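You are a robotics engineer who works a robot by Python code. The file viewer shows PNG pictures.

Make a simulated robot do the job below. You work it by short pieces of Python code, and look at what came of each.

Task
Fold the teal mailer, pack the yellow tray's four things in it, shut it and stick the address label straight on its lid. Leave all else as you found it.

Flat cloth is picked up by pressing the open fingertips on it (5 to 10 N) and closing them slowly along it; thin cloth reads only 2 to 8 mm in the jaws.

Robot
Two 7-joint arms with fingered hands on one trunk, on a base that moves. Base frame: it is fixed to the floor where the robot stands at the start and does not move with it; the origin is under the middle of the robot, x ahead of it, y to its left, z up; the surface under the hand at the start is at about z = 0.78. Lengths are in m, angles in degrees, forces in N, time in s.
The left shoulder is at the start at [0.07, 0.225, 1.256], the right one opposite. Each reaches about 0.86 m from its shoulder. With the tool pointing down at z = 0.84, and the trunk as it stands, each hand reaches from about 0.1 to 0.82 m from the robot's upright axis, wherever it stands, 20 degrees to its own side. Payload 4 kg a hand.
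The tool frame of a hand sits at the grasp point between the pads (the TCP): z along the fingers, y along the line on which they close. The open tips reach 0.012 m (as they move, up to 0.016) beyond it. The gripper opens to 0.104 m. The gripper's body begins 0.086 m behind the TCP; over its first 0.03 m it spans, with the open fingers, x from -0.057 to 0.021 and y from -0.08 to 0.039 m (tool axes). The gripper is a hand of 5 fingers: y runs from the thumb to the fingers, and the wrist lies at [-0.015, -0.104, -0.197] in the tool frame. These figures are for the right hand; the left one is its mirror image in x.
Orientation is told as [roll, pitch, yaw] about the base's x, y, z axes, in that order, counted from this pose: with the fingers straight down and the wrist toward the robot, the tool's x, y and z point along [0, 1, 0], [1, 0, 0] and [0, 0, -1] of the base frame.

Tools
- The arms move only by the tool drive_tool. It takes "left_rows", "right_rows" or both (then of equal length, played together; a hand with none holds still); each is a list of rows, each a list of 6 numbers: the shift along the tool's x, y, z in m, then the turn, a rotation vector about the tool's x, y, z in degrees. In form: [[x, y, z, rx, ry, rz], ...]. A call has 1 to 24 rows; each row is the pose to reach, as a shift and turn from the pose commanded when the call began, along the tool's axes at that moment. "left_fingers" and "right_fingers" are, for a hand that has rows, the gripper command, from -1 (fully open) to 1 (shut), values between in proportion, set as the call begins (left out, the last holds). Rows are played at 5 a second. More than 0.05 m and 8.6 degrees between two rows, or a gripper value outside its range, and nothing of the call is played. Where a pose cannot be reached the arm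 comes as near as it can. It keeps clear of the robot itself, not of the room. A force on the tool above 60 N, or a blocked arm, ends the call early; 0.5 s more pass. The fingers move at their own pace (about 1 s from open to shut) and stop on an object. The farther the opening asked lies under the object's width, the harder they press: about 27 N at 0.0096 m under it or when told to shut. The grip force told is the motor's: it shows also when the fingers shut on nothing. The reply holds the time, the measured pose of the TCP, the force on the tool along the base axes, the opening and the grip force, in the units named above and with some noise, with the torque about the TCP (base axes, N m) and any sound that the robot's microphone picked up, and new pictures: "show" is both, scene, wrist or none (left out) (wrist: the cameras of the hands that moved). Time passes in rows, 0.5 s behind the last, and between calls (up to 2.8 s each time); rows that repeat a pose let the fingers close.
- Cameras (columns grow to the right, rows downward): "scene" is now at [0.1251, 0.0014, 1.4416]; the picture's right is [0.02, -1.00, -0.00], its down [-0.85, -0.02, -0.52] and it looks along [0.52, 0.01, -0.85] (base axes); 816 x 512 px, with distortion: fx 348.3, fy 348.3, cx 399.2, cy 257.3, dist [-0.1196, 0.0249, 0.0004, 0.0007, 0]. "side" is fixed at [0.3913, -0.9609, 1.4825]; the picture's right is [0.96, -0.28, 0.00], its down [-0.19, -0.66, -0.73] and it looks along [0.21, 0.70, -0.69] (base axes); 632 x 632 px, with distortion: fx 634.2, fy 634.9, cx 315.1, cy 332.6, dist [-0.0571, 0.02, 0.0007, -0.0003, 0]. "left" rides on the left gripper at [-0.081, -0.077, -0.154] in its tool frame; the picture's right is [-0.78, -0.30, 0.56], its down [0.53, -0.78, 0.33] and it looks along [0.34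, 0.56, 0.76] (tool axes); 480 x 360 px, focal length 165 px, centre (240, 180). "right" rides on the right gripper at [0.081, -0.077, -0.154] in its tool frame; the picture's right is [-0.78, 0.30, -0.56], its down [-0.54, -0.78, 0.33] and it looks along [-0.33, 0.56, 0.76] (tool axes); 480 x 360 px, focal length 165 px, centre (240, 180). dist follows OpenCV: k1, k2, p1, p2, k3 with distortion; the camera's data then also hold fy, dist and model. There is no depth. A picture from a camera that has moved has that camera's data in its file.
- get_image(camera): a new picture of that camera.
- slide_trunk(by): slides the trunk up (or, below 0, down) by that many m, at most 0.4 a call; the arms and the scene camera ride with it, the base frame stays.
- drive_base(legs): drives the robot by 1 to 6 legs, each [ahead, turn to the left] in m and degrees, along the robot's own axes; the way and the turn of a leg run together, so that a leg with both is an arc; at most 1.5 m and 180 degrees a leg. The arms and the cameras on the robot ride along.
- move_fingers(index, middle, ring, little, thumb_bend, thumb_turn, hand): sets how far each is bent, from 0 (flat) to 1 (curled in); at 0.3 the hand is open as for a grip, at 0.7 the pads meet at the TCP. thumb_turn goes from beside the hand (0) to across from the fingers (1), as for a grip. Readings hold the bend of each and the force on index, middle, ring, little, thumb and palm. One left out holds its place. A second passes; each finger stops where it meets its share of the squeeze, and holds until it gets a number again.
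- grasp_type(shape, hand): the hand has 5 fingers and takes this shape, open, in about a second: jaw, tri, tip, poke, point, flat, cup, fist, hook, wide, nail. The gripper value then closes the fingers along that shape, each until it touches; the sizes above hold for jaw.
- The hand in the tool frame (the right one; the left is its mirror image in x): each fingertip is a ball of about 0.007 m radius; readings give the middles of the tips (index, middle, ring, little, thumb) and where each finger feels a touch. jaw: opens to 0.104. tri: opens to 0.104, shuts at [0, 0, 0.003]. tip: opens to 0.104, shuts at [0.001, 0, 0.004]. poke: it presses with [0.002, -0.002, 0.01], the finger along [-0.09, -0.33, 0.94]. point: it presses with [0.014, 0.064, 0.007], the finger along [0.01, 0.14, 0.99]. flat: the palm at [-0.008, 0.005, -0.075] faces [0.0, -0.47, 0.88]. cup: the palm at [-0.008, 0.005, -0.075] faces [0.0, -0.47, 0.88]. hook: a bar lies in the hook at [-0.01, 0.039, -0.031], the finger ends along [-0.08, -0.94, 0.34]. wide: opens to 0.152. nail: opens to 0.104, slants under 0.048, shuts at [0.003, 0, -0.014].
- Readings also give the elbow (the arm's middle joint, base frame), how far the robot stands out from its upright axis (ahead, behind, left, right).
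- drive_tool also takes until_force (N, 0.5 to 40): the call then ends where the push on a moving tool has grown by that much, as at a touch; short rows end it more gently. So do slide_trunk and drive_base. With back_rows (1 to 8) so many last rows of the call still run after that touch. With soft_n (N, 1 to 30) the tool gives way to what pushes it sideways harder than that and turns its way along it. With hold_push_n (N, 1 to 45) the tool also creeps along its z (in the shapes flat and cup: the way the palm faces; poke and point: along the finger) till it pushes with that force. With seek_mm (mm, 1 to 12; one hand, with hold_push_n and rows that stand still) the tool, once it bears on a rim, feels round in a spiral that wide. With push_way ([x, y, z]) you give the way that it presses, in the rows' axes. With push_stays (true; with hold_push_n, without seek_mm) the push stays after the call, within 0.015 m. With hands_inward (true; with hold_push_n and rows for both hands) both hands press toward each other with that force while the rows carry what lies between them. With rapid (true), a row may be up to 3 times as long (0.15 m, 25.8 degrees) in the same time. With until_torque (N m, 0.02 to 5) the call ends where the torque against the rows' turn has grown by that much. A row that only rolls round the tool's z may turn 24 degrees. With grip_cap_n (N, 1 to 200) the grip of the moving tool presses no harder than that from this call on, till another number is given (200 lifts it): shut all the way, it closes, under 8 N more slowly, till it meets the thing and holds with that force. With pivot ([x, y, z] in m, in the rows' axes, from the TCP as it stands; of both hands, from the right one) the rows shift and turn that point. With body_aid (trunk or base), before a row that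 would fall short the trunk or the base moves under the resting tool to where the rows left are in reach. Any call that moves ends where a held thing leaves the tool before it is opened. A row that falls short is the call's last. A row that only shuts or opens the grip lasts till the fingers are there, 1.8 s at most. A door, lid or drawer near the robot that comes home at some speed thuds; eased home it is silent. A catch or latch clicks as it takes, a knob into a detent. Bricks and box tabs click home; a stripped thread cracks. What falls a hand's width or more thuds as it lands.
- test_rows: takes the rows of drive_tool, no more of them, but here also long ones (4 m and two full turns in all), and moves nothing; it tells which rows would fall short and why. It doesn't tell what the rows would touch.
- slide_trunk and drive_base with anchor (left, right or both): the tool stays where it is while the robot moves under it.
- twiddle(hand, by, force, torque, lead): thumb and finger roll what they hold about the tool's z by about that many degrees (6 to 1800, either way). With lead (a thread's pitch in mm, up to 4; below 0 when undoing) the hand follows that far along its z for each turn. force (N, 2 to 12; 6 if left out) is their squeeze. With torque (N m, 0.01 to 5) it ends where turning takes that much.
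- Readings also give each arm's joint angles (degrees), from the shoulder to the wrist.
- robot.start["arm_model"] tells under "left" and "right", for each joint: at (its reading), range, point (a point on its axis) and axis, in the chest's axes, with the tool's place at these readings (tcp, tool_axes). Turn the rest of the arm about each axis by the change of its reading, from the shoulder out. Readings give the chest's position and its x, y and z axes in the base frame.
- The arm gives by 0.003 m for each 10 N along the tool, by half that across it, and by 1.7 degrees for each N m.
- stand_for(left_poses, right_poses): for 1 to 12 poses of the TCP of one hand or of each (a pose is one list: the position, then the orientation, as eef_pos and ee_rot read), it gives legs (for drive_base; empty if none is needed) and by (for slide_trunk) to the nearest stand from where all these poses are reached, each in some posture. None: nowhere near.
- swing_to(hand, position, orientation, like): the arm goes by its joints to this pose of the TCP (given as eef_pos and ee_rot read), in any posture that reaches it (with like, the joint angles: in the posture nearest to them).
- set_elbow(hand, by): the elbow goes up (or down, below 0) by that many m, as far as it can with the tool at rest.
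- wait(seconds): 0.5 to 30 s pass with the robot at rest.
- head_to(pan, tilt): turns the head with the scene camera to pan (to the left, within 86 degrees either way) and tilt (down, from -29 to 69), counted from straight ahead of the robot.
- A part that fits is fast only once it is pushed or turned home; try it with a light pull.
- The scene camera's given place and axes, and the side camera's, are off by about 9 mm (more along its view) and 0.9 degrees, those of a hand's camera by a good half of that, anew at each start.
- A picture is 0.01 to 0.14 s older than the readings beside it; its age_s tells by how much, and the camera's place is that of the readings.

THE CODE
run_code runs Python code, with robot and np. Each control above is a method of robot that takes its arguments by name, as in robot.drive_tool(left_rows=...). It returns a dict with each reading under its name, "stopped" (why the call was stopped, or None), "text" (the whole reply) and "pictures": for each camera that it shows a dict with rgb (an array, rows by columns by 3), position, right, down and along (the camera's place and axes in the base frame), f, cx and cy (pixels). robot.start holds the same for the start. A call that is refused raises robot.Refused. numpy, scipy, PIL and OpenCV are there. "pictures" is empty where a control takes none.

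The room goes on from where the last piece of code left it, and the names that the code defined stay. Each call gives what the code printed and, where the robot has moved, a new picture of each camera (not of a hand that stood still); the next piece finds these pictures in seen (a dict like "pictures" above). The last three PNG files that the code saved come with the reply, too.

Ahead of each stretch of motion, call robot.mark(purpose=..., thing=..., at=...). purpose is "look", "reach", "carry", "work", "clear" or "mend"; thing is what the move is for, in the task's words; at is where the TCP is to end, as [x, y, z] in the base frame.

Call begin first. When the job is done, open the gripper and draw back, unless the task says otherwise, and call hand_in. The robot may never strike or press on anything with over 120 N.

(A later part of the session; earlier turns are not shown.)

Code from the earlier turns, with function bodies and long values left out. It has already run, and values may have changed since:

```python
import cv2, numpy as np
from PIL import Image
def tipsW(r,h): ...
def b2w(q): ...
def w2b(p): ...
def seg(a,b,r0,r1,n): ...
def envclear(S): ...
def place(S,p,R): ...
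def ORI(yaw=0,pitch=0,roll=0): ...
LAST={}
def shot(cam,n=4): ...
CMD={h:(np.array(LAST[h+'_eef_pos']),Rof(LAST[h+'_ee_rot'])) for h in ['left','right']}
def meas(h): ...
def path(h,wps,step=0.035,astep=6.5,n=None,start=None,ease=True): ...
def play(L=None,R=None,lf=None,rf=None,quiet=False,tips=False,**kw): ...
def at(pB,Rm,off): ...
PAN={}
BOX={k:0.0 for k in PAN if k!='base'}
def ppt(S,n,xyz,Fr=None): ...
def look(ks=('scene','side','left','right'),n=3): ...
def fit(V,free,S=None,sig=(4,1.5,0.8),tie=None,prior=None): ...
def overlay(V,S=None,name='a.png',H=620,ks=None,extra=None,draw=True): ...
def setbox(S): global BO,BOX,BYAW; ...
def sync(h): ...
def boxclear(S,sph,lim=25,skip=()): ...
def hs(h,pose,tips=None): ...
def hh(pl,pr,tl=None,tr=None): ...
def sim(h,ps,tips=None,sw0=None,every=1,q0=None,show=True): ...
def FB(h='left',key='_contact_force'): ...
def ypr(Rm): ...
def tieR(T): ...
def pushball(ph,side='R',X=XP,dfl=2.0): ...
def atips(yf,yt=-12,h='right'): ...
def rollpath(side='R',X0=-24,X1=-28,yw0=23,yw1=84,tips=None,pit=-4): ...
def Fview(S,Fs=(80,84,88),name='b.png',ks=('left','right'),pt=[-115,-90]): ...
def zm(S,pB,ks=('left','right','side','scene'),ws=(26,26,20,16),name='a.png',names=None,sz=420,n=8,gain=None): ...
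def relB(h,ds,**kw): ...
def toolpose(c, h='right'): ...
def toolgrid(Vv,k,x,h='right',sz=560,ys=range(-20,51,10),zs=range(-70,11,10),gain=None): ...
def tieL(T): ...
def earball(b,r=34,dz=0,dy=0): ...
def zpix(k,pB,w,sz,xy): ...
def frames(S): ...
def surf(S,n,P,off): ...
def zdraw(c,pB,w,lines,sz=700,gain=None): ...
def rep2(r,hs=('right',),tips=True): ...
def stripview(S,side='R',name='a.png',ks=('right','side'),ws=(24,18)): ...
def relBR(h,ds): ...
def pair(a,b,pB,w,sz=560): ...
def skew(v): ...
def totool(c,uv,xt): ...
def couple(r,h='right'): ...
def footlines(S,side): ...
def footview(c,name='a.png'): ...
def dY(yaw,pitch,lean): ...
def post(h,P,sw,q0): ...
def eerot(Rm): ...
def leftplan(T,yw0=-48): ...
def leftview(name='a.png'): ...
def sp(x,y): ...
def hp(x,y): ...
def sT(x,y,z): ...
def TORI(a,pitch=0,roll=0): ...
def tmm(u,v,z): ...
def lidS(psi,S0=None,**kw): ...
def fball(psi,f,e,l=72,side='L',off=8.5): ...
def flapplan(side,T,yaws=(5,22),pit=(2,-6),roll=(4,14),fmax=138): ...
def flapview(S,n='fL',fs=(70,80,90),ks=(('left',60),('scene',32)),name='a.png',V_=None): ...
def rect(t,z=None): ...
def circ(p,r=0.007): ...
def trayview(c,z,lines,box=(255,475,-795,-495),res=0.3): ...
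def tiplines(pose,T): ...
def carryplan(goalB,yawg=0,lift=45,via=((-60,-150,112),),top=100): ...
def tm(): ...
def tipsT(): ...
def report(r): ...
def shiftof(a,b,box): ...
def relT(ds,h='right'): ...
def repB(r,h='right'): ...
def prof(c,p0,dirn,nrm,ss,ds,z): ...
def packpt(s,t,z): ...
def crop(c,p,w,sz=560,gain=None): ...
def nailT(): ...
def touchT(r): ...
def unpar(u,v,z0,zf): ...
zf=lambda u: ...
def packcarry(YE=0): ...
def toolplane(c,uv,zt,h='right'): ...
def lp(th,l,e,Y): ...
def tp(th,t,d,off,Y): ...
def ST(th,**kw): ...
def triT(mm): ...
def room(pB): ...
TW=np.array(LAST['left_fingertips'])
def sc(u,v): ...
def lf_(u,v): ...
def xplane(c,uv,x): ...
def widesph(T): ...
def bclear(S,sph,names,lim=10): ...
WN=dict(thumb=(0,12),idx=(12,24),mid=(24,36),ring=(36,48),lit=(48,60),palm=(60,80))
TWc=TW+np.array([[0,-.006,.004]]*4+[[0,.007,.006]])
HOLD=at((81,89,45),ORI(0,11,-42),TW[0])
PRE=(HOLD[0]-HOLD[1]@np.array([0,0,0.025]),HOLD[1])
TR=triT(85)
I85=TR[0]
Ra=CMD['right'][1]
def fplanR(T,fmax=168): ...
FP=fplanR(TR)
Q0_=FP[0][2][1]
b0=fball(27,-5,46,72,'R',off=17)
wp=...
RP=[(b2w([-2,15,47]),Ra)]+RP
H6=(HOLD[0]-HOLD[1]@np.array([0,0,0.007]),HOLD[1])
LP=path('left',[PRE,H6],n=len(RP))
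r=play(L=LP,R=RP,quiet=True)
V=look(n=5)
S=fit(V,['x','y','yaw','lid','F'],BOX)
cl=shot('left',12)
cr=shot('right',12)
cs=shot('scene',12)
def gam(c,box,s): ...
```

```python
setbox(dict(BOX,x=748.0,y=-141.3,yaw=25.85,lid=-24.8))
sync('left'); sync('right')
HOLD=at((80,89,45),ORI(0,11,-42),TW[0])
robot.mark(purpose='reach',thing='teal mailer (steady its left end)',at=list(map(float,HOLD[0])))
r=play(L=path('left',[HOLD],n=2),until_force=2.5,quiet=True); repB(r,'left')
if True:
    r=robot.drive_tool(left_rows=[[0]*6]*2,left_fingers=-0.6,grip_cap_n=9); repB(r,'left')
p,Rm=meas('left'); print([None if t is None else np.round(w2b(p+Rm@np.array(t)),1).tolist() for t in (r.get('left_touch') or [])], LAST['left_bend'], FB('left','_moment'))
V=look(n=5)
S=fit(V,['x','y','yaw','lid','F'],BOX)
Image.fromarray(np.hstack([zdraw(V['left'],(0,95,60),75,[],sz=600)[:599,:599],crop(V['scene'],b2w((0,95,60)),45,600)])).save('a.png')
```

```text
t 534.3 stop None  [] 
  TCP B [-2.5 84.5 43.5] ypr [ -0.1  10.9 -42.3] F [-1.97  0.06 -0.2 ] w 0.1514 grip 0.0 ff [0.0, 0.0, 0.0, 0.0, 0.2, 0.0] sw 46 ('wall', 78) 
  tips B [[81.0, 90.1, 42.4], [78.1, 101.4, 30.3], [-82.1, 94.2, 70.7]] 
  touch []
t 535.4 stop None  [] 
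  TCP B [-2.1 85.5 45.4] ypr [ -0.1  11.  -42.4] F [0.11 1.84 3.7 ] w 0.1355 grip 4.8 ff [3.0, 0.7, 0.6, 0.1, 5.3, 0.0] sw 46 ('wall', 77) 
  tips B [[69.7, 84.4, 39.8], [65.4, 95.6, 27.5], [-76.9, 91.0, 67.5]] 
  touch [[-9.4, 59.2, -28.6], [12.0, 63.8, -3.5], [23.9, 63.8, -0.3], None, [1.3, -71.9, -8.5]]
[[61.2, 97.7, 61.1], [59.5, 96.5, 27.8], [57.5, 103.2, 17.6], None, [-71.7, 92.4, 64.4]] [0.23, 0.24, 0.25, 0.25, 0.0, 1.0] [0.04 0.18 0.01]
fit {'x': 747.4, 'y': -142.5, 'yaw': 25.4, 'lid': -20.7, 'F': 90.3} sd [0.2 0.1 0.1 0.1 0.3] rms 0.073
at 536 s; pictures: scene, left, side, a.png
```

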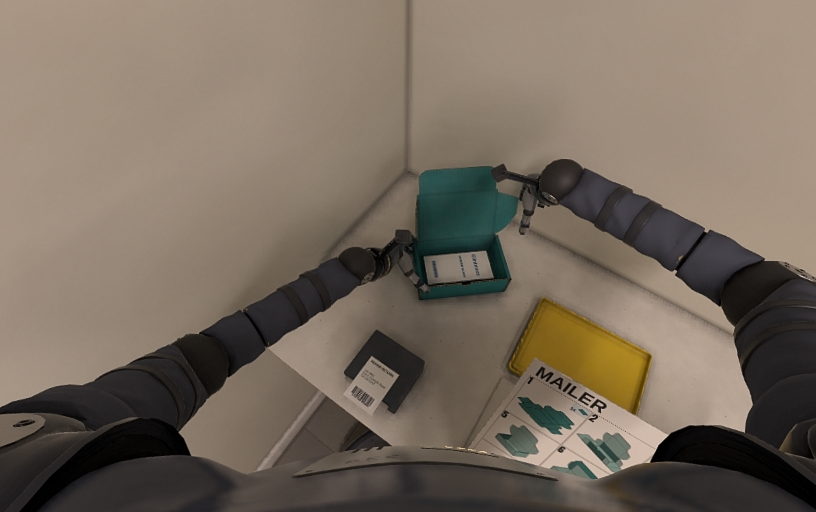

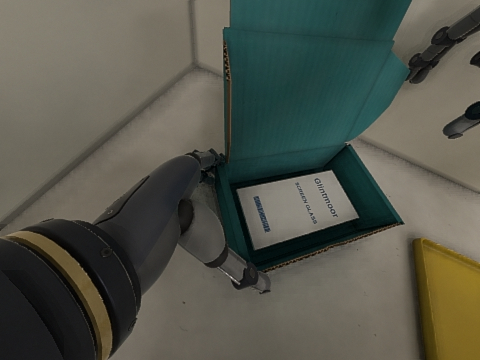

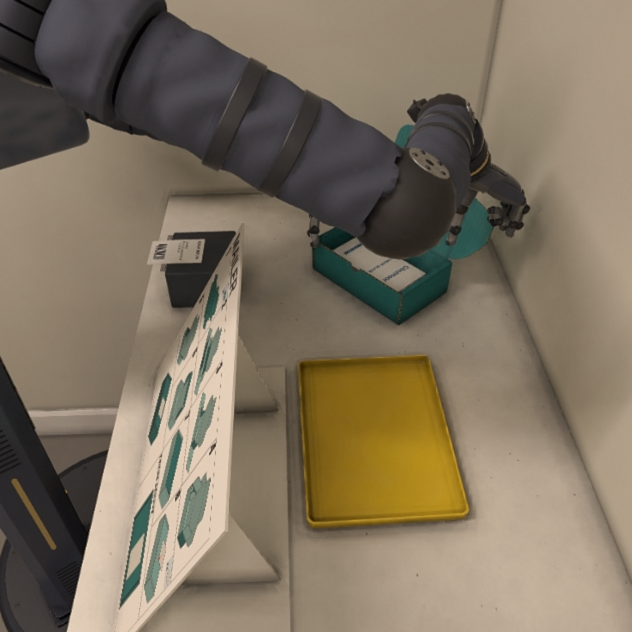

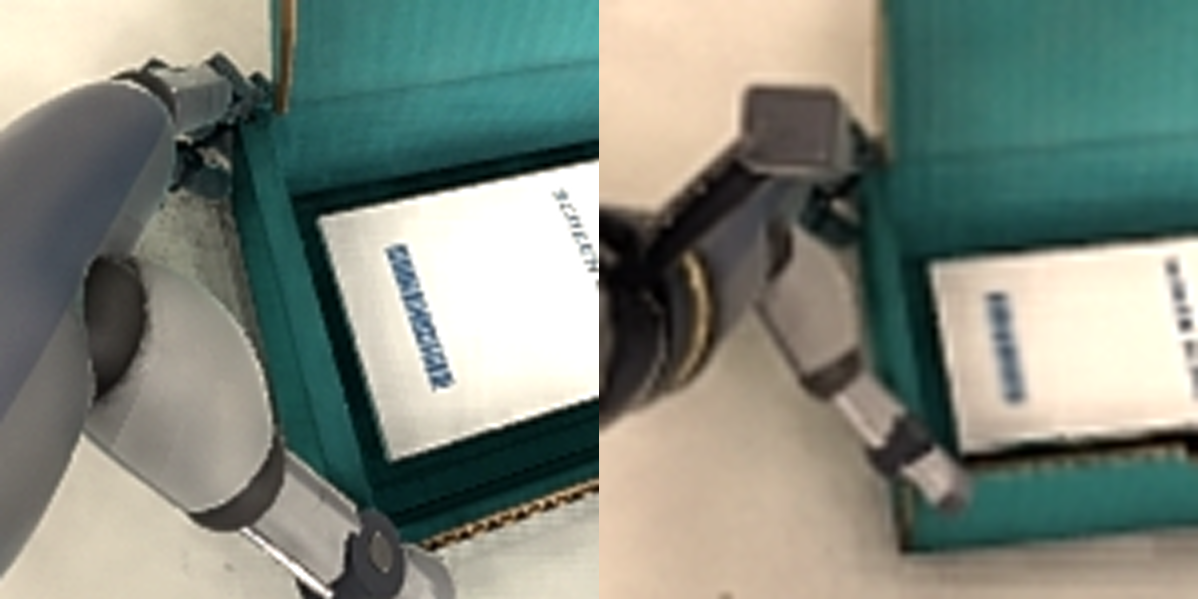

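```python
S=fit(V,['x','y','yaw','lid','F','B','fL'],dict(S,B=90,lid=-23))
overlay(V,S)
print('hinge',np.round(w2b(ppt(S,'lid',[[124.5,0,0]])[0]),1),'psi',90-S['B']-S['lid'])
```

```text
fit {'x': 748.8, 'y': -142.0, 'yaw': 25.5, 'lid': -25.2, 'F': 89.0, 'B': 91.1, 'fL': 74.7} sd [ 0.2  0.1  0.1  0.1  0.3  0.1 40.1] rms 0.078
hinge [60.6 -1.4 64.5] psi 24.099402287245745
at 536 s; pictures: a.png
```

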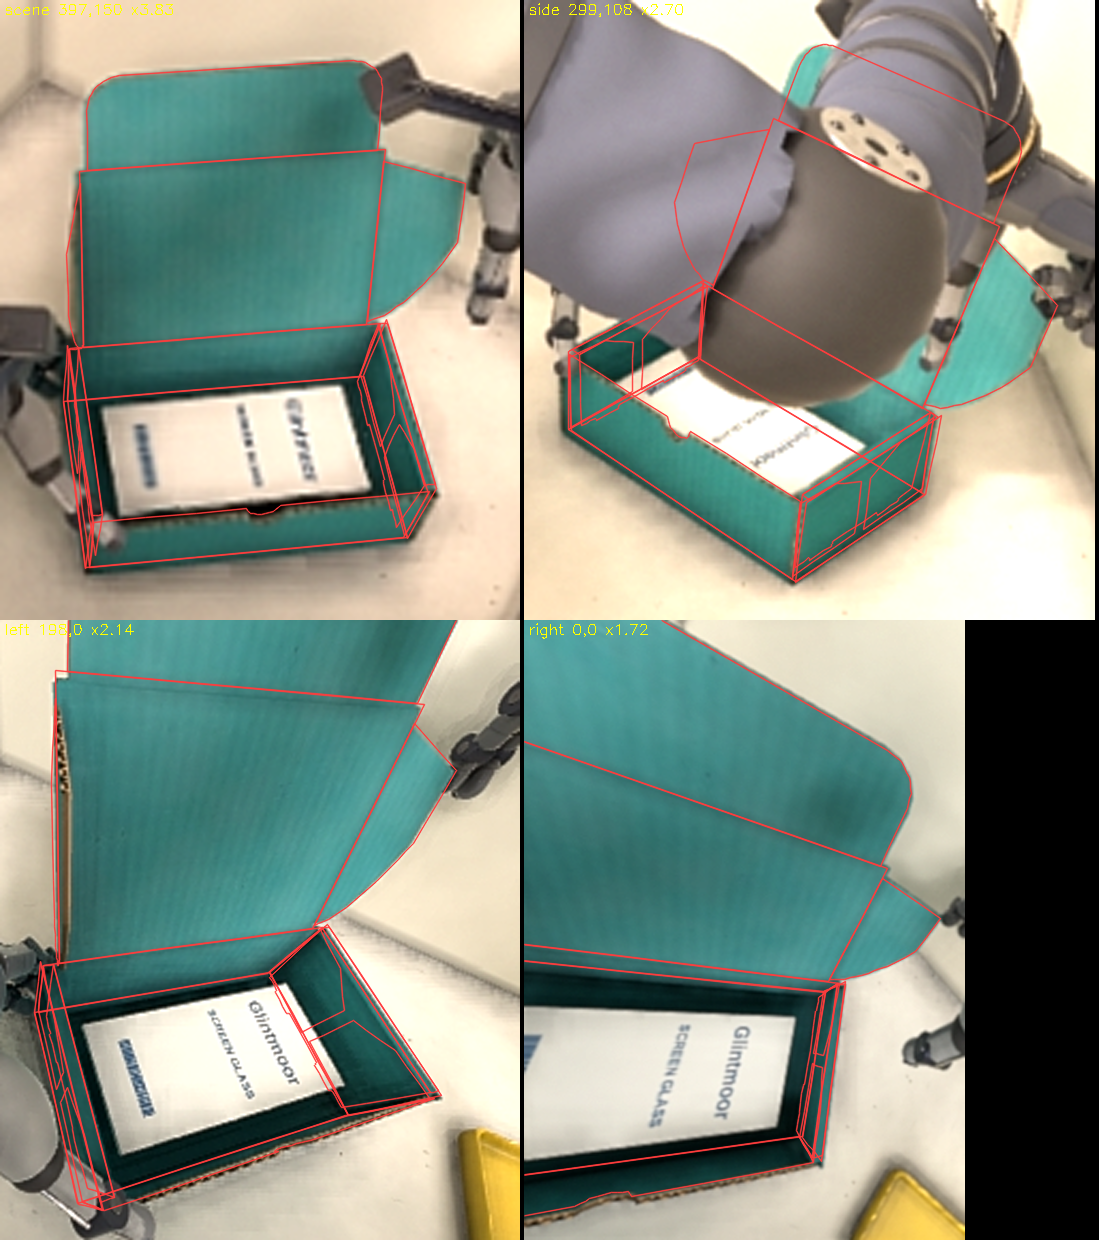

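```python
setbox(dict(S,F=88,fL=75,x=748.4)); HX=60.4
TR=np.array(LAST['right_fingertips']); I85=TR[0]
def fplanR(T):
    out=[]
    for f,psi,e,o in ((-5,24,46,(-22,2,0)),(8,20,45,(-22,1,2)),(25,16,43,(-21,0,5)),(45,13,41,(-20,-1,8)),(65,12,39,(-19,-2,11)),(85,14,37,(-19,-3,14)),(105,17,36,(-19,-4,15)),(125,22,35,(-20,-6,14)),(145,27,35,(-21,-7,12)),(160,31,36,(-20,-8,11)),(173,34,37,(-20,-9,10))):
        out.append((f,psi,at(fball(psi,f,e,72,'R'),ORI(*o),T[0])))
    return out
FP=fplanR(TR); Q0_=FP[0][2][1]
ap=[at([109,-156,134],Q0_,I85),at([109,-145,127],Q0_,I85)]
for p in ap: print(np.round(w2b(p[0]+p[1]@I85)),boxclear(BOX,hs('right',p,TR),12),int(envclear(hs('right',p,TR))['back']*1000))
for f,psi,p in FP: print(f,np.round(w2b(p[0]+p[1]@I85)),boxclear(lidS(psi,fR=f),hs('right',p,TR),12),hh(meas('left'),p,None,TR)[0])
robot.mark(purpose='work',thing='teal mailer: right lid flap',at=list(map(float,FP[-1][2][0])))
r=play(R=ap+[p for _,_,p in FP],quiet=True); repB(r,'right'); repB(r,'left')
V=look(n=5)
S=fit(V,['x','y','yaw','lid'],lidS(32,fR=165))
ims=[zdraw(V[k],(90,-70,135),w,[(ppt(dict(S,fR=f),'fR',PAN['fR'][3]),col) for f,col in ((150,(0,128,255)),(160,(255,255,0)),(170,(255,0,0)))],sz=560) for k,w in (('left',45),('right',60))]
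Image.fromarray(np.vstack([i[:555,:1110] for i in ims])).save('a.png')
```

```text
[ 109. -156.  134.] {'fR': (7, 'idx')} 16
[ 109. -145.  127.] {'fR': (2, 'idx')} 23
-5 [ 101. -136.  125.] {'fR': (-7, 'idx')} 134
8 [  87. -137.  131.] {'fR': (-6, 'idx')} 136
25 [  70. -134.  137.] {'fR': (-5, 'idx')} 140
45 [  54. -126.  140.] {'fR': (-2, 'idx')} 142
65 [  44. -115.  142.] {'fR': (0, 'idx')} 143
85 [  43. -103.  143.] {'fR': (0, 'idxtip')} 141
105 [ 46. -90. 144.] {'fR': (1, 'idxtip')} 131
125 [ 56. -78. 144.] {'fR': (0, 'idxtip')} 110
145 [ 69. -67. 141.] {'fR': (0, 'idxtip')} 88
160 [ 80. -60. 137.] {'fR': (0, 'idxtip')} 76
173 [ 90. -55. 131.] {'lid': (5, 'idxtip'), 'fR': (0, 'idxtip')} 65
t 538.7 stop None  [] 
  TCP B [ 39.9 -54.2 133.2] ypr [-20.9  -9.3  11.4] F [ -0.38 -12.89  13.2 ] w 0.0852 grip 0.1 ff [1.6, 3.5, 0.8, 0.0, 0.0, 18.2] sw 70 ('board', 102) 
  tips B [[89.7, -62.4, 138.9], [84.1, -79.8, 136.2], [-5.2, -36.2, 122.0]] 
  touch [[10.9, 25.2, -68.8], [-11.3, 33.2, -66.8], [-27.0, 32.4, -33.5], None, None]
t 538.7 stop None  [] 
  TCP B [-3.1 88.4 45.9] ypr [  0.9  11.1 -41.7] F [-0.36  7.15  5.8 ] w 0.125 grip 8.9 ff [3.9, 4.5, 6.5, 0.0, 9.8, 0.0] sw 45 ('wall', 79) 
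  tips B [[65.4, 87.4, 39.6], [61.9, 98.4, 26.4], [-72.9, 89.0, 65.0]] 
  touch [[-7.1, 55.6, -32.4], [12.3, 64.1, -0.2], [26.0, 62.8, 1.5], None, [-0.1, -66.2, -9.1]]
fit {'x': 744.9, 'y': -129.5, 'yaw': 25.6, 'lid': -5.5} sd [0.2 0.1 0.1 0.1] rms 0.273
at 539 s; pictures: scene, right, left, side, a.png
```

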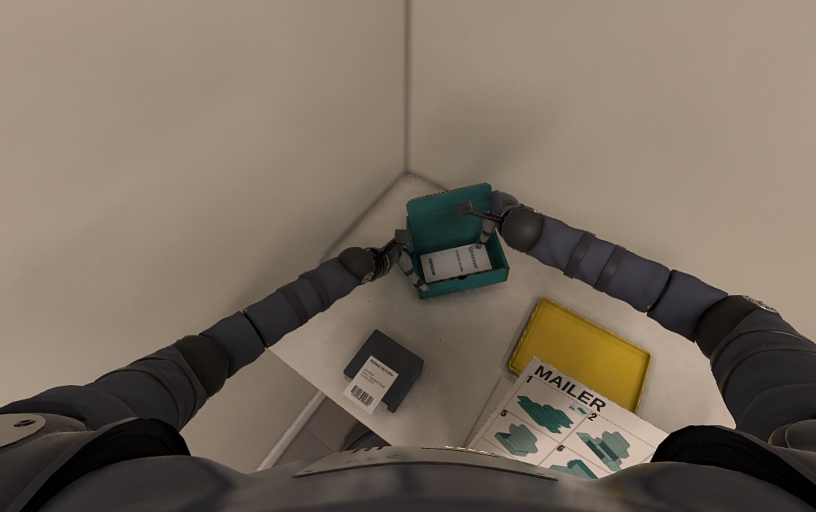

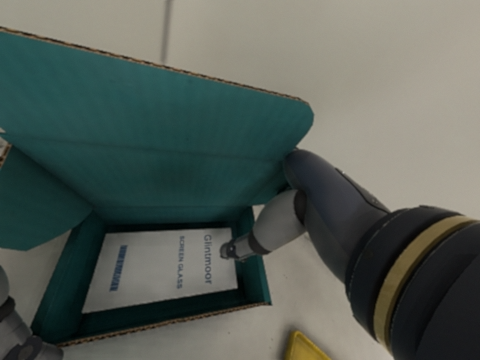

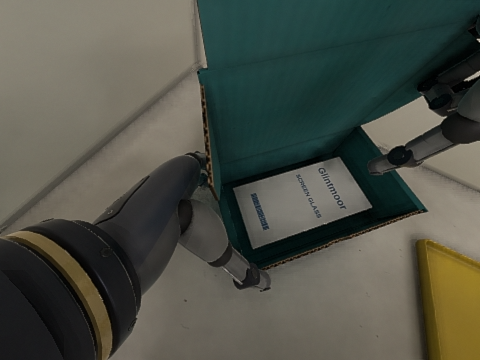

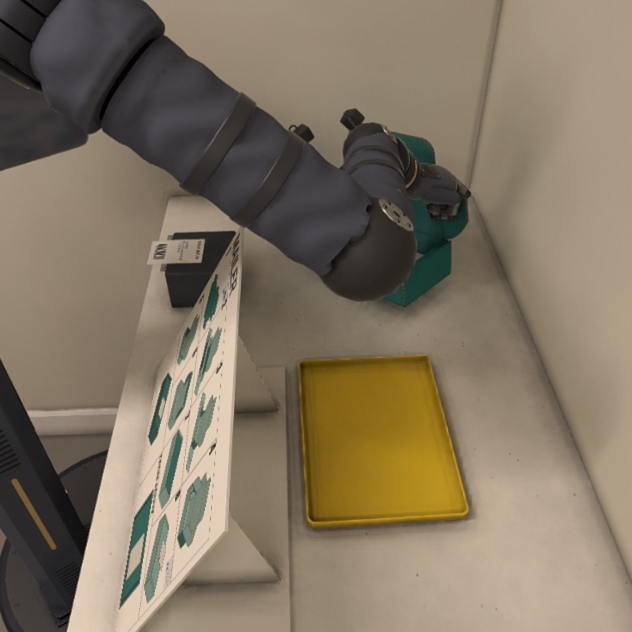

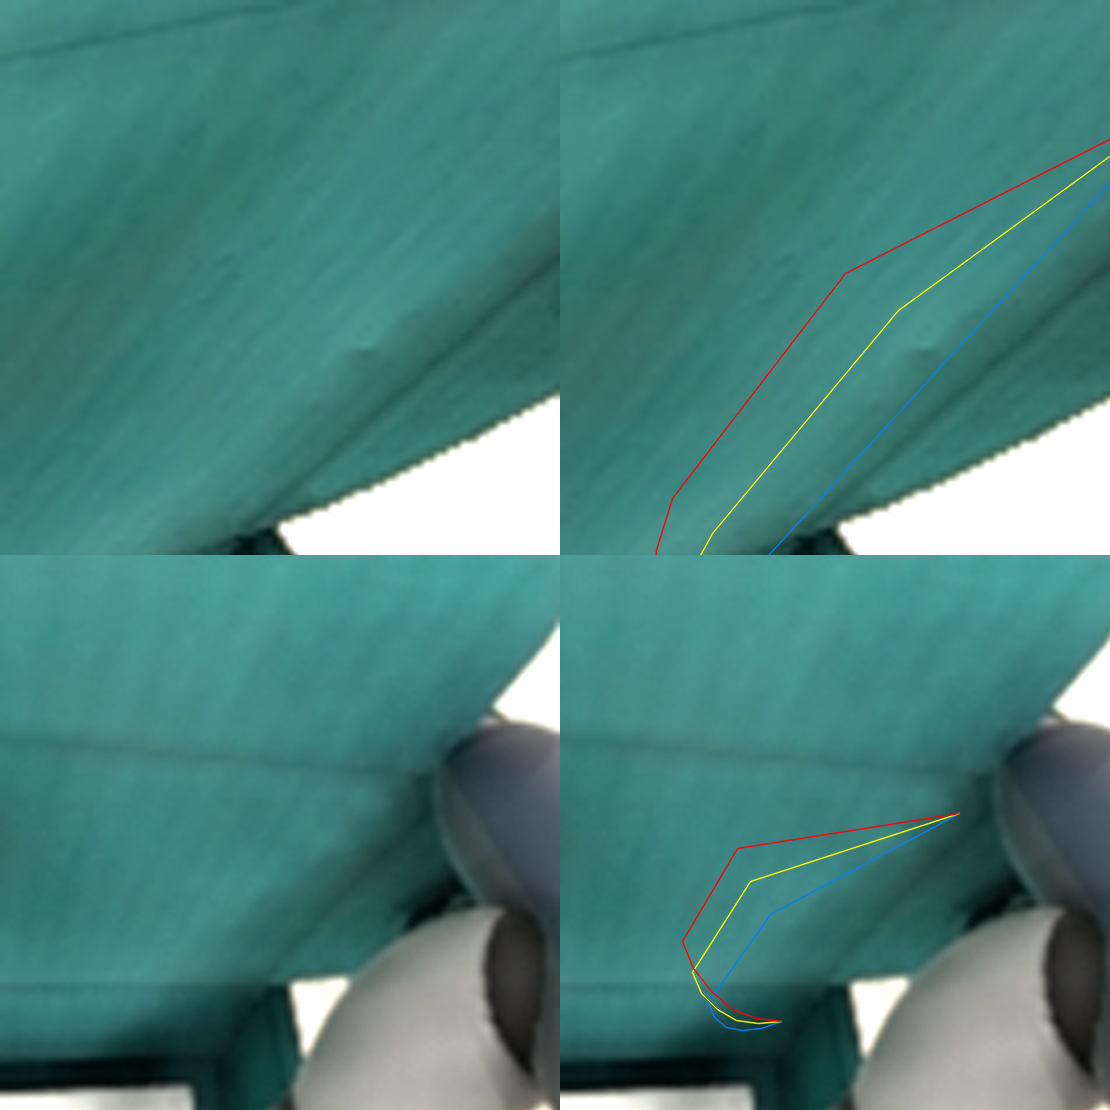

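```python
S=fit(V,['x','y','yaw','lid','tilt','fR','tuck'],dict(BOX,x=745,y=-133,lid=5,tilt=-4,fR=15),sig=(6,3,1.5,0.8))
overlay(V,S)
p,Rm=meas('right'); print([None if t is None else np.round(w2b(p+Rm@np.array(t)),1).tolist() for t in (r.get('right_touch') or [])])
print(r['text'])
```

```text
fit {'x': 748.8, 'y': -134.6, 'yaw': 30.1, 'lid': 9.9, 'tilt': -6.0, 'fR': 7.7, 'tuck': -21.2} sd [0.2 0.1 0.1 0.1 0.1 0.6 0.4] rms 0.164
[[51.6, -61.8, 206.0], [52.3, -84.9, 201.0], [53.8, -94.9, 165.6], None, None]
time: 538.7
left_eef_pos: [0.7076, -0.0635, 0.8259]
left_ee_rot: [-41.7, 11.1, 26.4]
left_contact_force: [-3.4, 6.3, 5.8]
left_moment: [0.17, 0.23, 0.3]
left_grip_width: 0.125
left_finger_force: 8.9
left_shape: wide
left_bend: [0.26, 0.25, 0.28, 0.25, 0.0, 1.0]
left_finger forces: [3.9, 4.5, 6.5, 0.0, 9.8, 0.0]
left_fingertips: [[-0.0063, 0.0684, -0.0038], [0.0111, 0.0676, -0.001], [0.0312, 0.062, -0.0008], [0.0431, 0.0612, -0.0223], [-0.0023, -0.0722, -0.0051]]
left_touch: [[-0.0071, 0.0556, -0.0324], [0.0123, 0.0641, -0.0002], [0.026, 0.0628, 0.0015], -, [-0.0001, -0.0662, -0.0091]]
left_joint angles: [27.2, 16.9, -57.1, 73.2, 27.6, -32.1, 73.1]
left_elbow: [0.3043, 0.1519, 1.0666]
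right_eef_pos: [0.8077, -0.1738, 0.9132]
right_ee_rot: [11.4, -9.3, 4.6]
right_contact_force: [5.2, -11.8, 13.2]
right_moment: [0.85, 0.29, -0.08]
right_grip_width: 0.0852
right_finger_force: 0.1
right_shape: tri
right_bend: [0.37, 0.37, 0.95, 0.96, 0.37, 0.98]
right_finger forces: [1.6, 3.5, 0.8, 0.0, 0.0, 18.2]
right_fingertips: [[0.0094, 0.0498, 0.0043], [-0.009, 0.0503, 0.0035], [-0.0254, -0.0075, -0.0557], [-0.0358, -0.0076, -0.0618], [0.0001, -0.0497, 0.0033]]
right_touch: [[0.0109, 0.0252, -0.0688], [-0.0113, 0.0332, -0.0668], [-0.027, 0.0324, -0.0335], -, -]
right_joint angles: [41.5, 37.8, -69.2, 93.7, 7.7, -57.8, 86.0]
right_elbow: [0.5664, -0.517, 1.1444]
right joints allow a turn about the tool's z of: [150.0, -350.0]
trunk travel left (down, up): [-0.839, 0.101]
robot x, y, heading: [0.1902, -0.2123, 19.2]
stands out: [0.661, 0.27, 0.385, 0.49]
chest position: [0.1875, -0.2138, 1.3439]
chest axes: [[0.9451, 0.3267, 0.0022], [-0.3267, 0.9451, 0.001], [-0.0018, -0.0017, 1.0]]
head pan, tilt: [1.1, 58.6]
at 539 s; pictures: a.png
```

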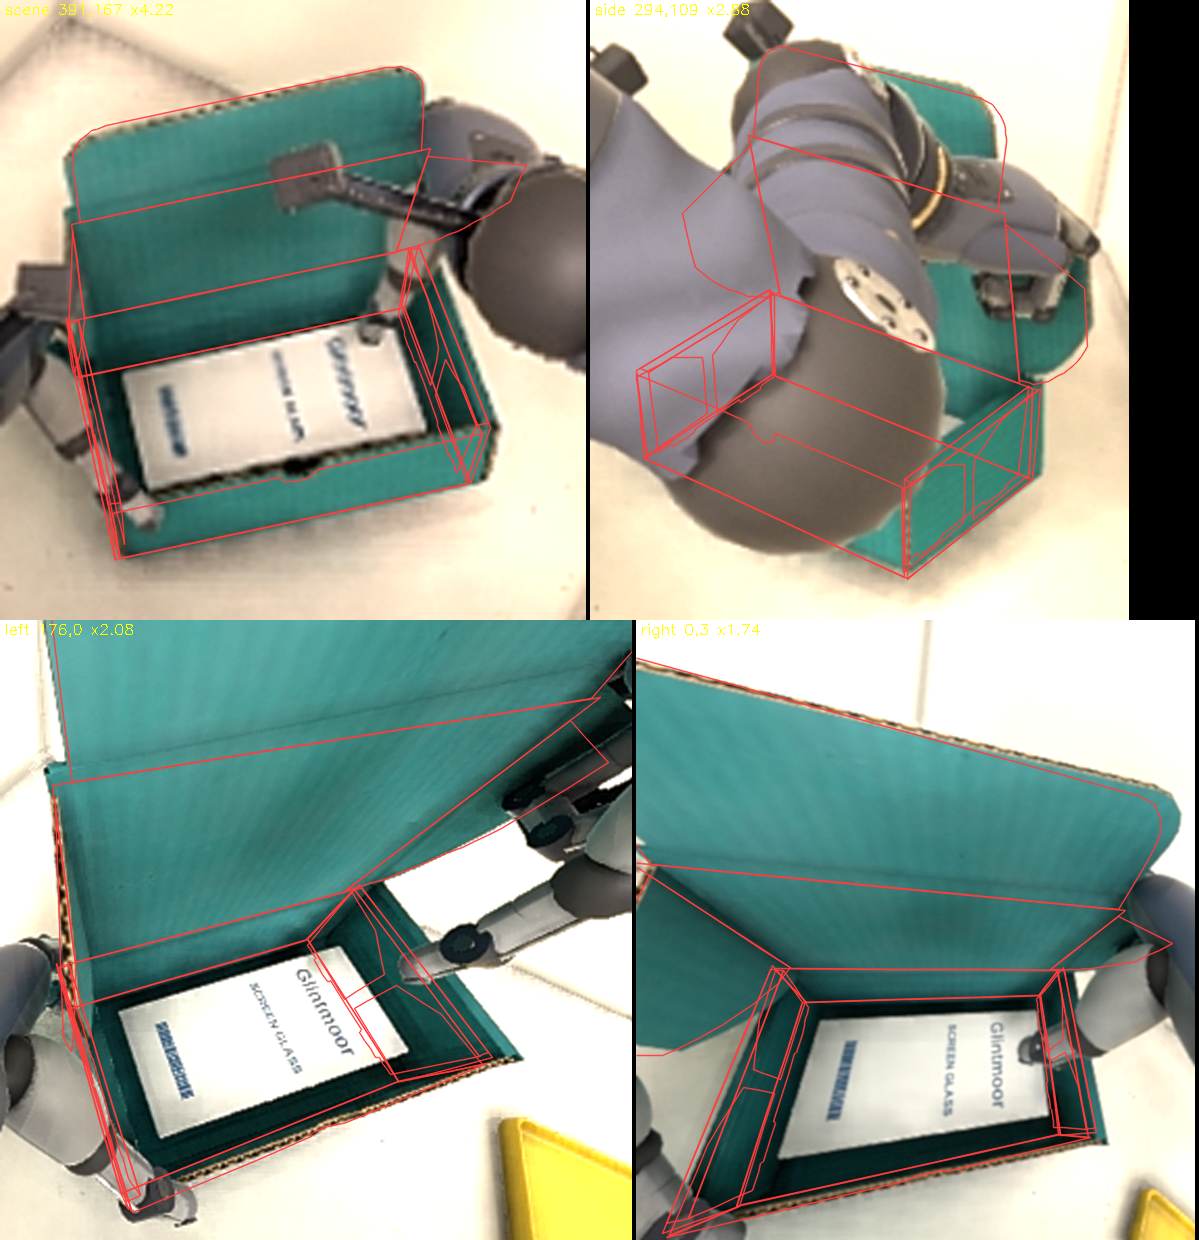

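```python
Q1=ORI(-18,-4,14)
wp=[at([89,-72,137],ORI(-20,-8,11),I85),at([86,-95,138],ORI(-19,-6,13),I85),at([80,-128,130],Q1,I85)]
P=path('right',wp,step=0.011)
o=sim('right',P,TR,every=3)
robot.mark(purpose='mend',thing='teal mailer: right lid flap',at=list(map(float,P[-1][0])))
r=play(R=P,quiet=True); repB(r,'right'); repB(r,'left')
V=look(n=5)
S=fit(V,['x','y','yaw','lid','tilt','fR','tuck'],dict(BOX,x=748,y=-138,yaw=27,lid=-12,tilt=0,fR=5),sig=(6,3,1.5,0.8))
overlay(V,S)
```

```text
0 [ 40. -54. 129.] e0.000 q [42, 38, -70, 93, 9, -58, 85] sw70 arm ('board', 103) hand ('back', 95)
   3 [ 37. -80. 134.] e0.000 q [42, 42, -69, 93, 15, -53, 82] sw73 arm ('board', 114) hand ('back', 79)
   6 [  32. -108.  133.] e0.000 q [43, 46, -69, 92, 21, -47, 79] sw77 arm ('board', 125) hand ('back', 63)
   8 [  29. -122.  128.] e0.000 q [43, 48, -69, 91, 23, -45, 77] sw79 arm ('board', 128) hand ('back', 55)
t 541.6 stop None  [] 
  TCP B [  28.6 -121.   130. ] ypr [-17.8  -4.1  14. ] F [0.53 0.19 0.6 ] w 0.0852 grip 0.1 ff [0.0, 0.0, 0.0, 0.0, 0.0, 0.1] sw 80 ('board', 130) 
  tips B [[79.1, -126.6, 131.7], [73.1, -143.2, 127.5], [-18.1, -105.1, 123.3]] 
  touch []
t 541.6 stop None  [] 
  TCP B [-1.1 84.2 46. ] ypr [  0.6  11.  -41.9] F [-0.89 -0.46  4.4 ] w 0.1255 grip 9.6 ff [5.6, 3.9, 5.7, 0.0, 9.0, 0.0] sw 45 ('wall', 79) 
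  tips B [[68.3, 82.4, 40.2], [63.7, 92.4, 26.3], [-70.5, 86.5, 64.1]] 
  touch [[-7.6, 55.5, -33.9], [10.6, 63.3, -0.1], [25.6, 61.9, 1.9], None, [1.3, -65.4, -8.0]]
fit {'x': 744.2, 'y': -140.6, 'yaw': 24.5, 'lid': 3.5, 'tilt': 1.3, 'fR': 4.7, 'tuck': -4.2} sd [0.2 0.1 0.1 0.1 0.1 0.4 0.8] rms 0.094
at 542 s; pictures: scene, right, left, side, a.png
```

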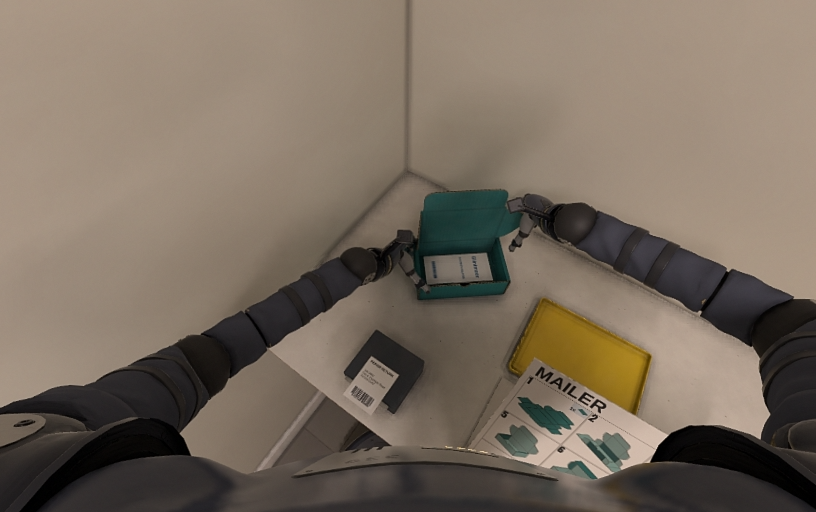

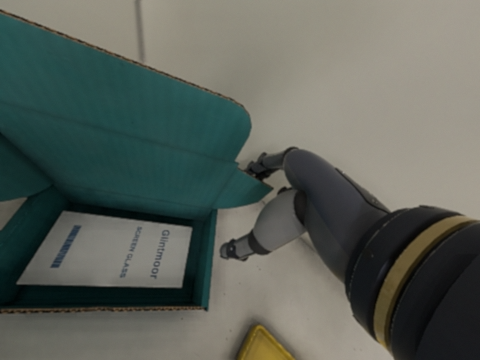

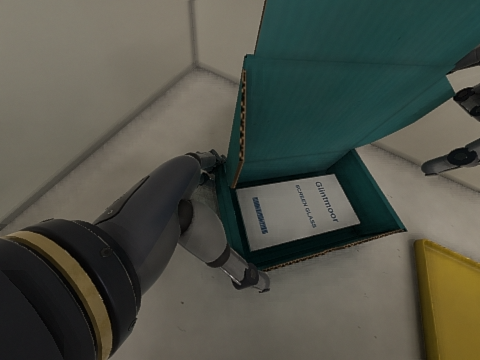

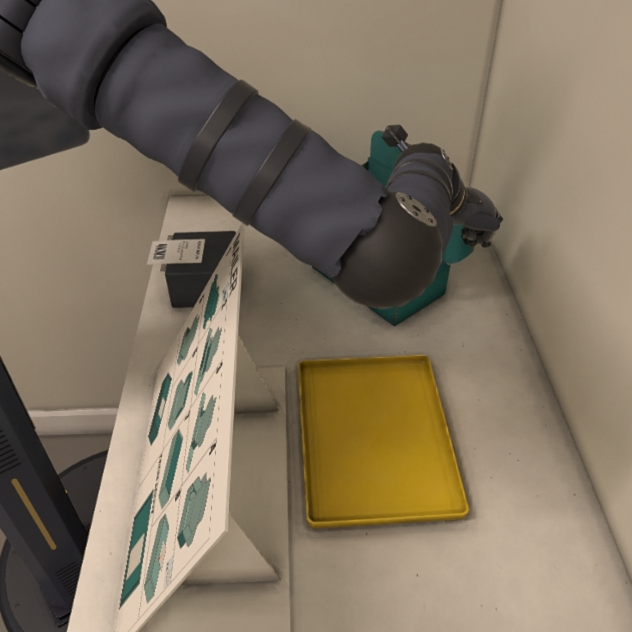

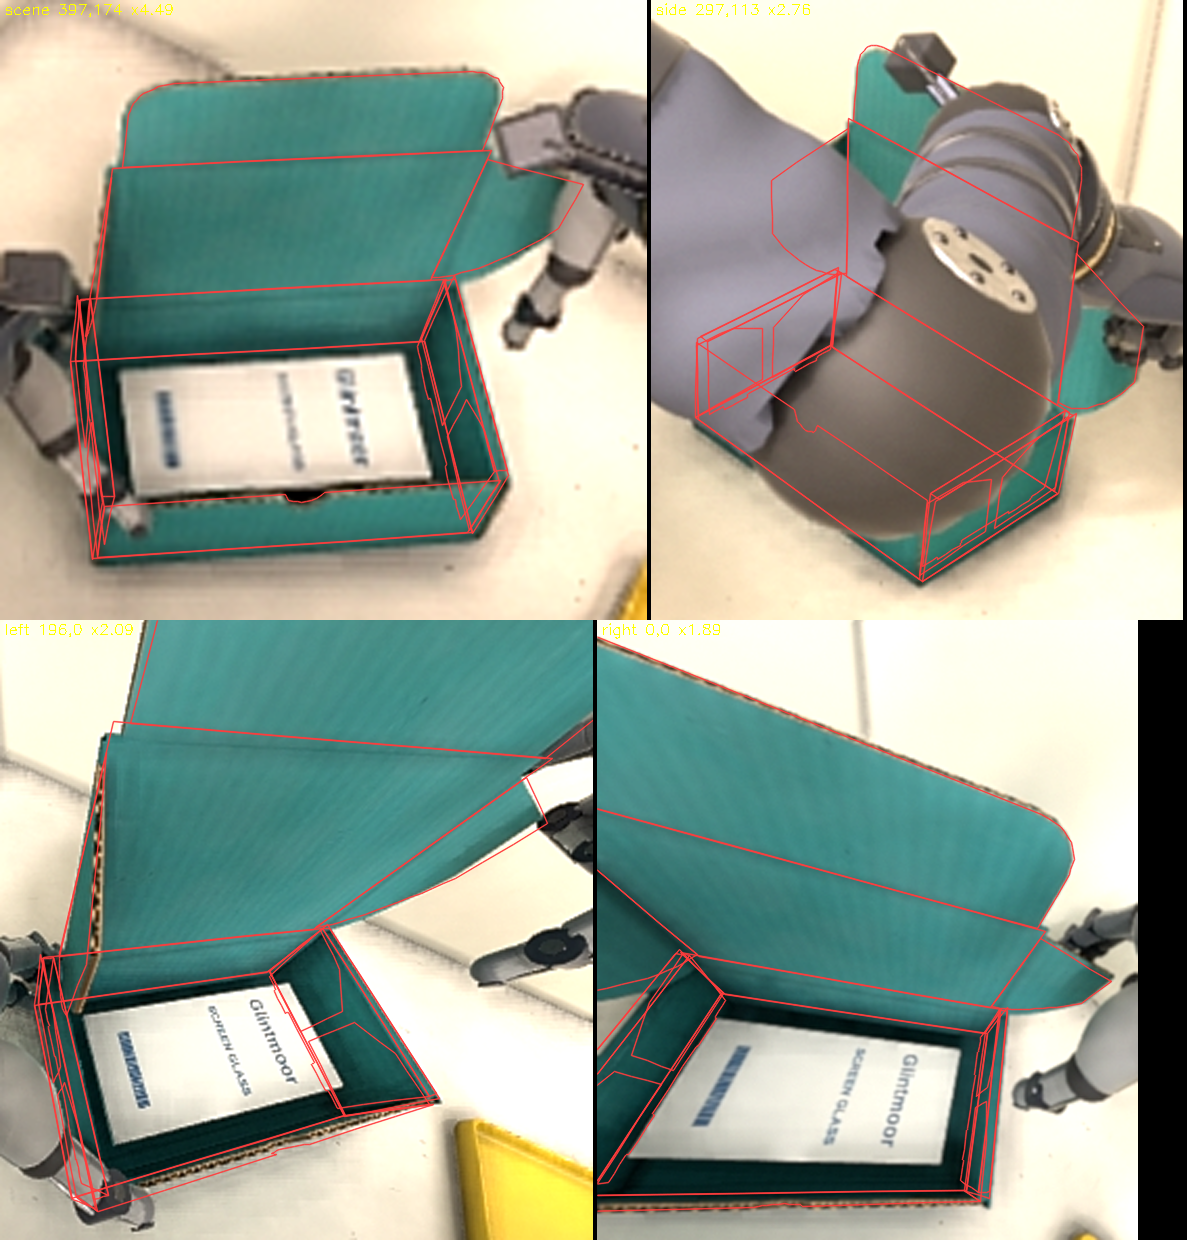

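```python
S=fit(V,['x','y','yaw','lid','B','F','fR','tuck','fL'],dict(S,tilt=0,tuck=0,lid=1),sig=(3,1.5,0.8))
print('psi',90-S['B']-S['lid'])
overlay(V,S)
setbox(dict(S,fL=75)); sync('right')
def fplanR2(T):
    out=[]
    for f,psi,e,l,o in ((8,-3,43,62,(-18,-3,14)),(20,-11,43,60,(-18,-4,14)),(36,-18,42,60,(-17,-5,15)),(54,-19,41,60,(-15,-5,17)),(72,-15,40,61,(-14,-5,19)),(90,-7,39,62,(-14,-5,20)),(108,2,38,63,(-15,-6,19)),(125,10,37,64,(-17,-7,17))):
        out.append((f,psi,at(fball(psi,f,e,l,'R'),ORI(*o),T[0])))
    return out
FP=fplanR2(TR)
def curl(p): return place(np.array(seg((-.031,.029,-.080),(-.027,.024,-.035),.010,.009,5)+seg((-.027,.024,-.035),(-.025,-.004,-.040),.009,.008,4)+seg((-.051,.021,-.082),(-.044,.018,-.043),.010,.009,5)),*p)
for f,psi,p in FP: print(f,np.round(w2b(p[0]+p[1]@I85)),boxclear(lidS(psi,fR=f),hs('right',p,TR),14),bclear(lidS(psi,fR=f),curl(p),dict(c=(0,14)),25),hh(meas('left'),p,None,TR)[0])
print(np.round(w2b(tipsW(LAST,'right'))[0]))
```

```text
fit {'x': 744.3, 'y': -143.0, 'yaw': 23.5, 'lid': -1.0, 'B': 93.4, 'F': 90.9, 'fR': -0.1, 'tuck': -0.8, 'fL': 84.0} sd [0.2 0.1 0.1 0.1 0.1 0.3 0.4 0.2 1.7] rms 0.056
psi -2.423121888450852
8 [  57. -135.  126.] {'fR': (-1, 'idx')} {} 158
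20 [  40. -134.  122.] {'fR': (0, 'idxtip')} {'c': (24.6, 'fR', 4)} 157
36 [  22. -130.  116.] {'fR': (0, 'idxtip')} {'c': (24.4, 'fR', 4)} 161
54 [  12. -122.  112.] {'fR': (1, 'idxtip')} {} 168
72 [   8. -111.  114.] {'fR': (0, 'idxtip')} {} 169
90 [ 12. -99. 121.] {'fR': (0, 'idxtip')} {} 158
108 [ 21. -87. 129.] {'fR': (1, 'idxtip')} {} 144
125 [ 34. -77. 134.] {'fR': (0, 'idxtip')} {} 120
[  88. -125.  132.]
at 542 s; pictures: a.png
```

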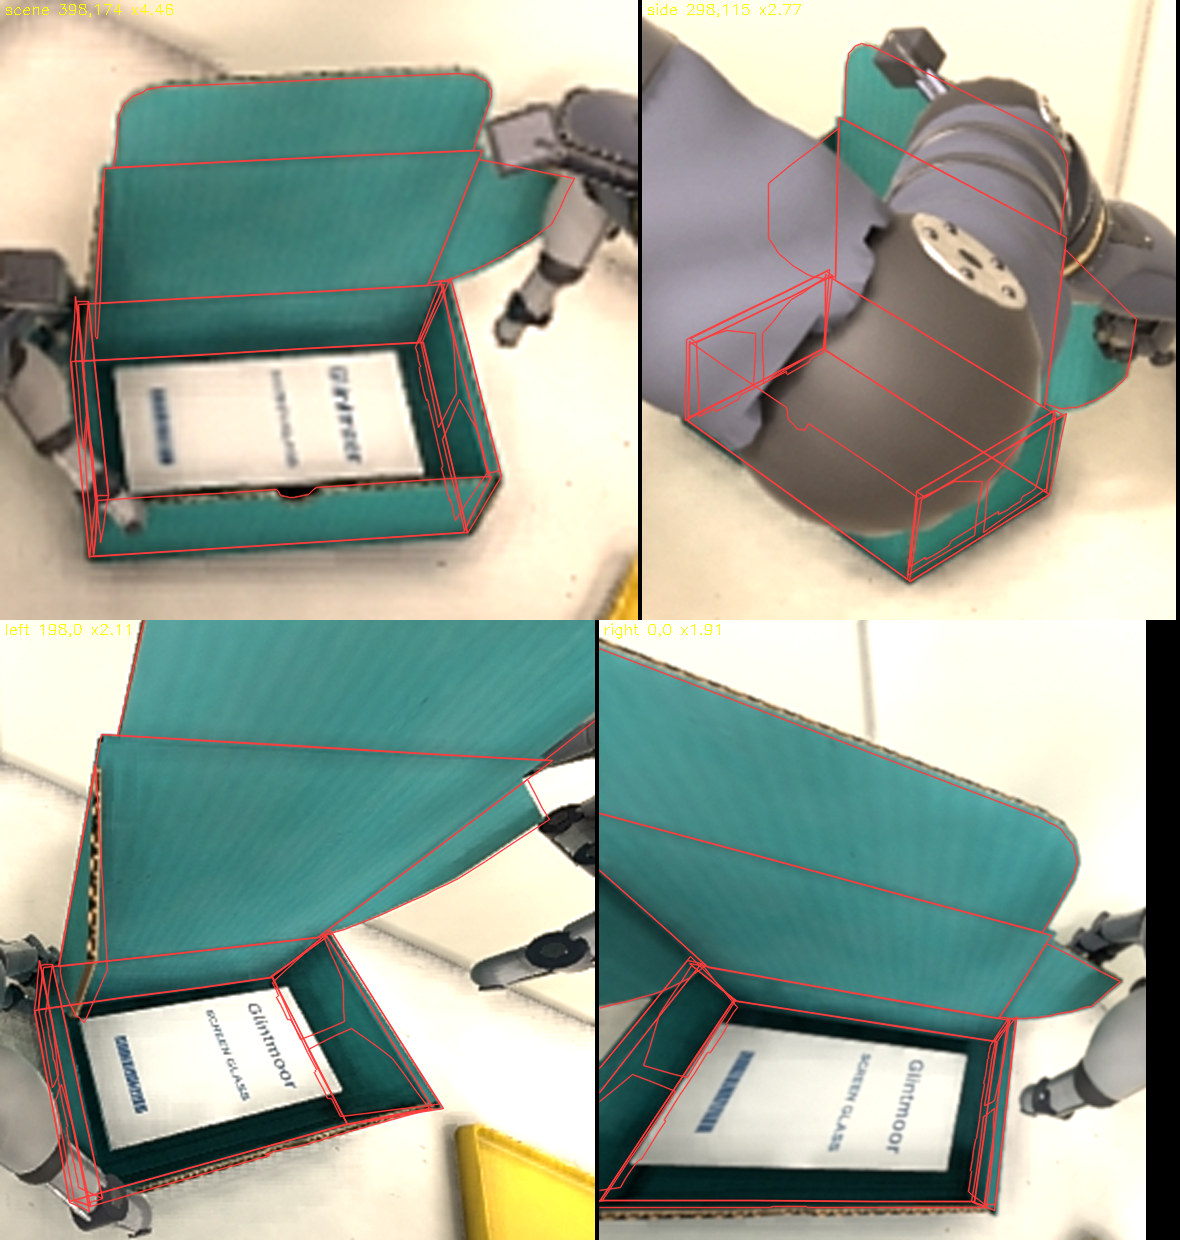

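```python
P=[at([72,-132,129],ORI(-18,-3,14),I85)]+[p for _,_,p in FP[:4]]
robot.mark(purpose='mend',thing='teal mailer: right lid flap',at=list(map(float,FP[-1][2][0])))
r=play(R=P[:4]+[at(fball(-19,45,43,60,'R'),ORI(-16,-5,16),I85)],quiet=True); repB(r,'right'); repB(r,'left')
V=look(n=5)
S=fit(V,['x','y','yaw','lid','fR'],lidS(-22,fR=35),sig=(5,3,1.5,0.8)); print('psi',90-S['B']-S['lid'])
overlay(V,S)
```

```text
t 543.1 stop None  [] 
  TCP B [ -34.5 -124.4  108.9] ypr [-16.2  -5.2  15.8] F [ 1.75 -2.5   1.5 ] w 0.085 grip 0.1 ff [2.6, 0.1, 0.0, 0.0, 0.0, 0.0] sw 84 ('board', 105) 
  tips B [[18.6, -131.2, 112.2], [10.6, -145.6, 107.5], [-81.5, -109.7, 101.3]] 
  touch [[10.2, 48.0, 5.2], None, None, None, None]
t 543.1 stop None  [] 
  TCP B [-0.3 83.3 46.2] ypr [  2.2  11.1 -42.1] F [-0.83  1.34  4.6 ] w 0.1245 grip 9.5 ff [6.4, 4.6, 4.4, 0.0, 11.6, 0.0] sw 46 ('wall', 77) 
  tips B [[70.0, 84.0, 39.3], [64.8, 94.3, 26.1], [-69.4, 83.2, 64.2]] 
  touch [[-7.1, 55.6, -33.8], [11.4, 62.7, 0.1], [23.4, 62.0, 1.6], None, [0.2, -67.1, -7.8]]
fit {'x': 741.5, 'y': -143.7, 'yaw': 23.5, 'lid': 18.3, 'fR': 39.0} sd [0.2 0.2 0.1 0.1 0.4] rms 0.080
psi -21.63421325040226
at 544 s; pictures: scene, right, side, a.png
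```

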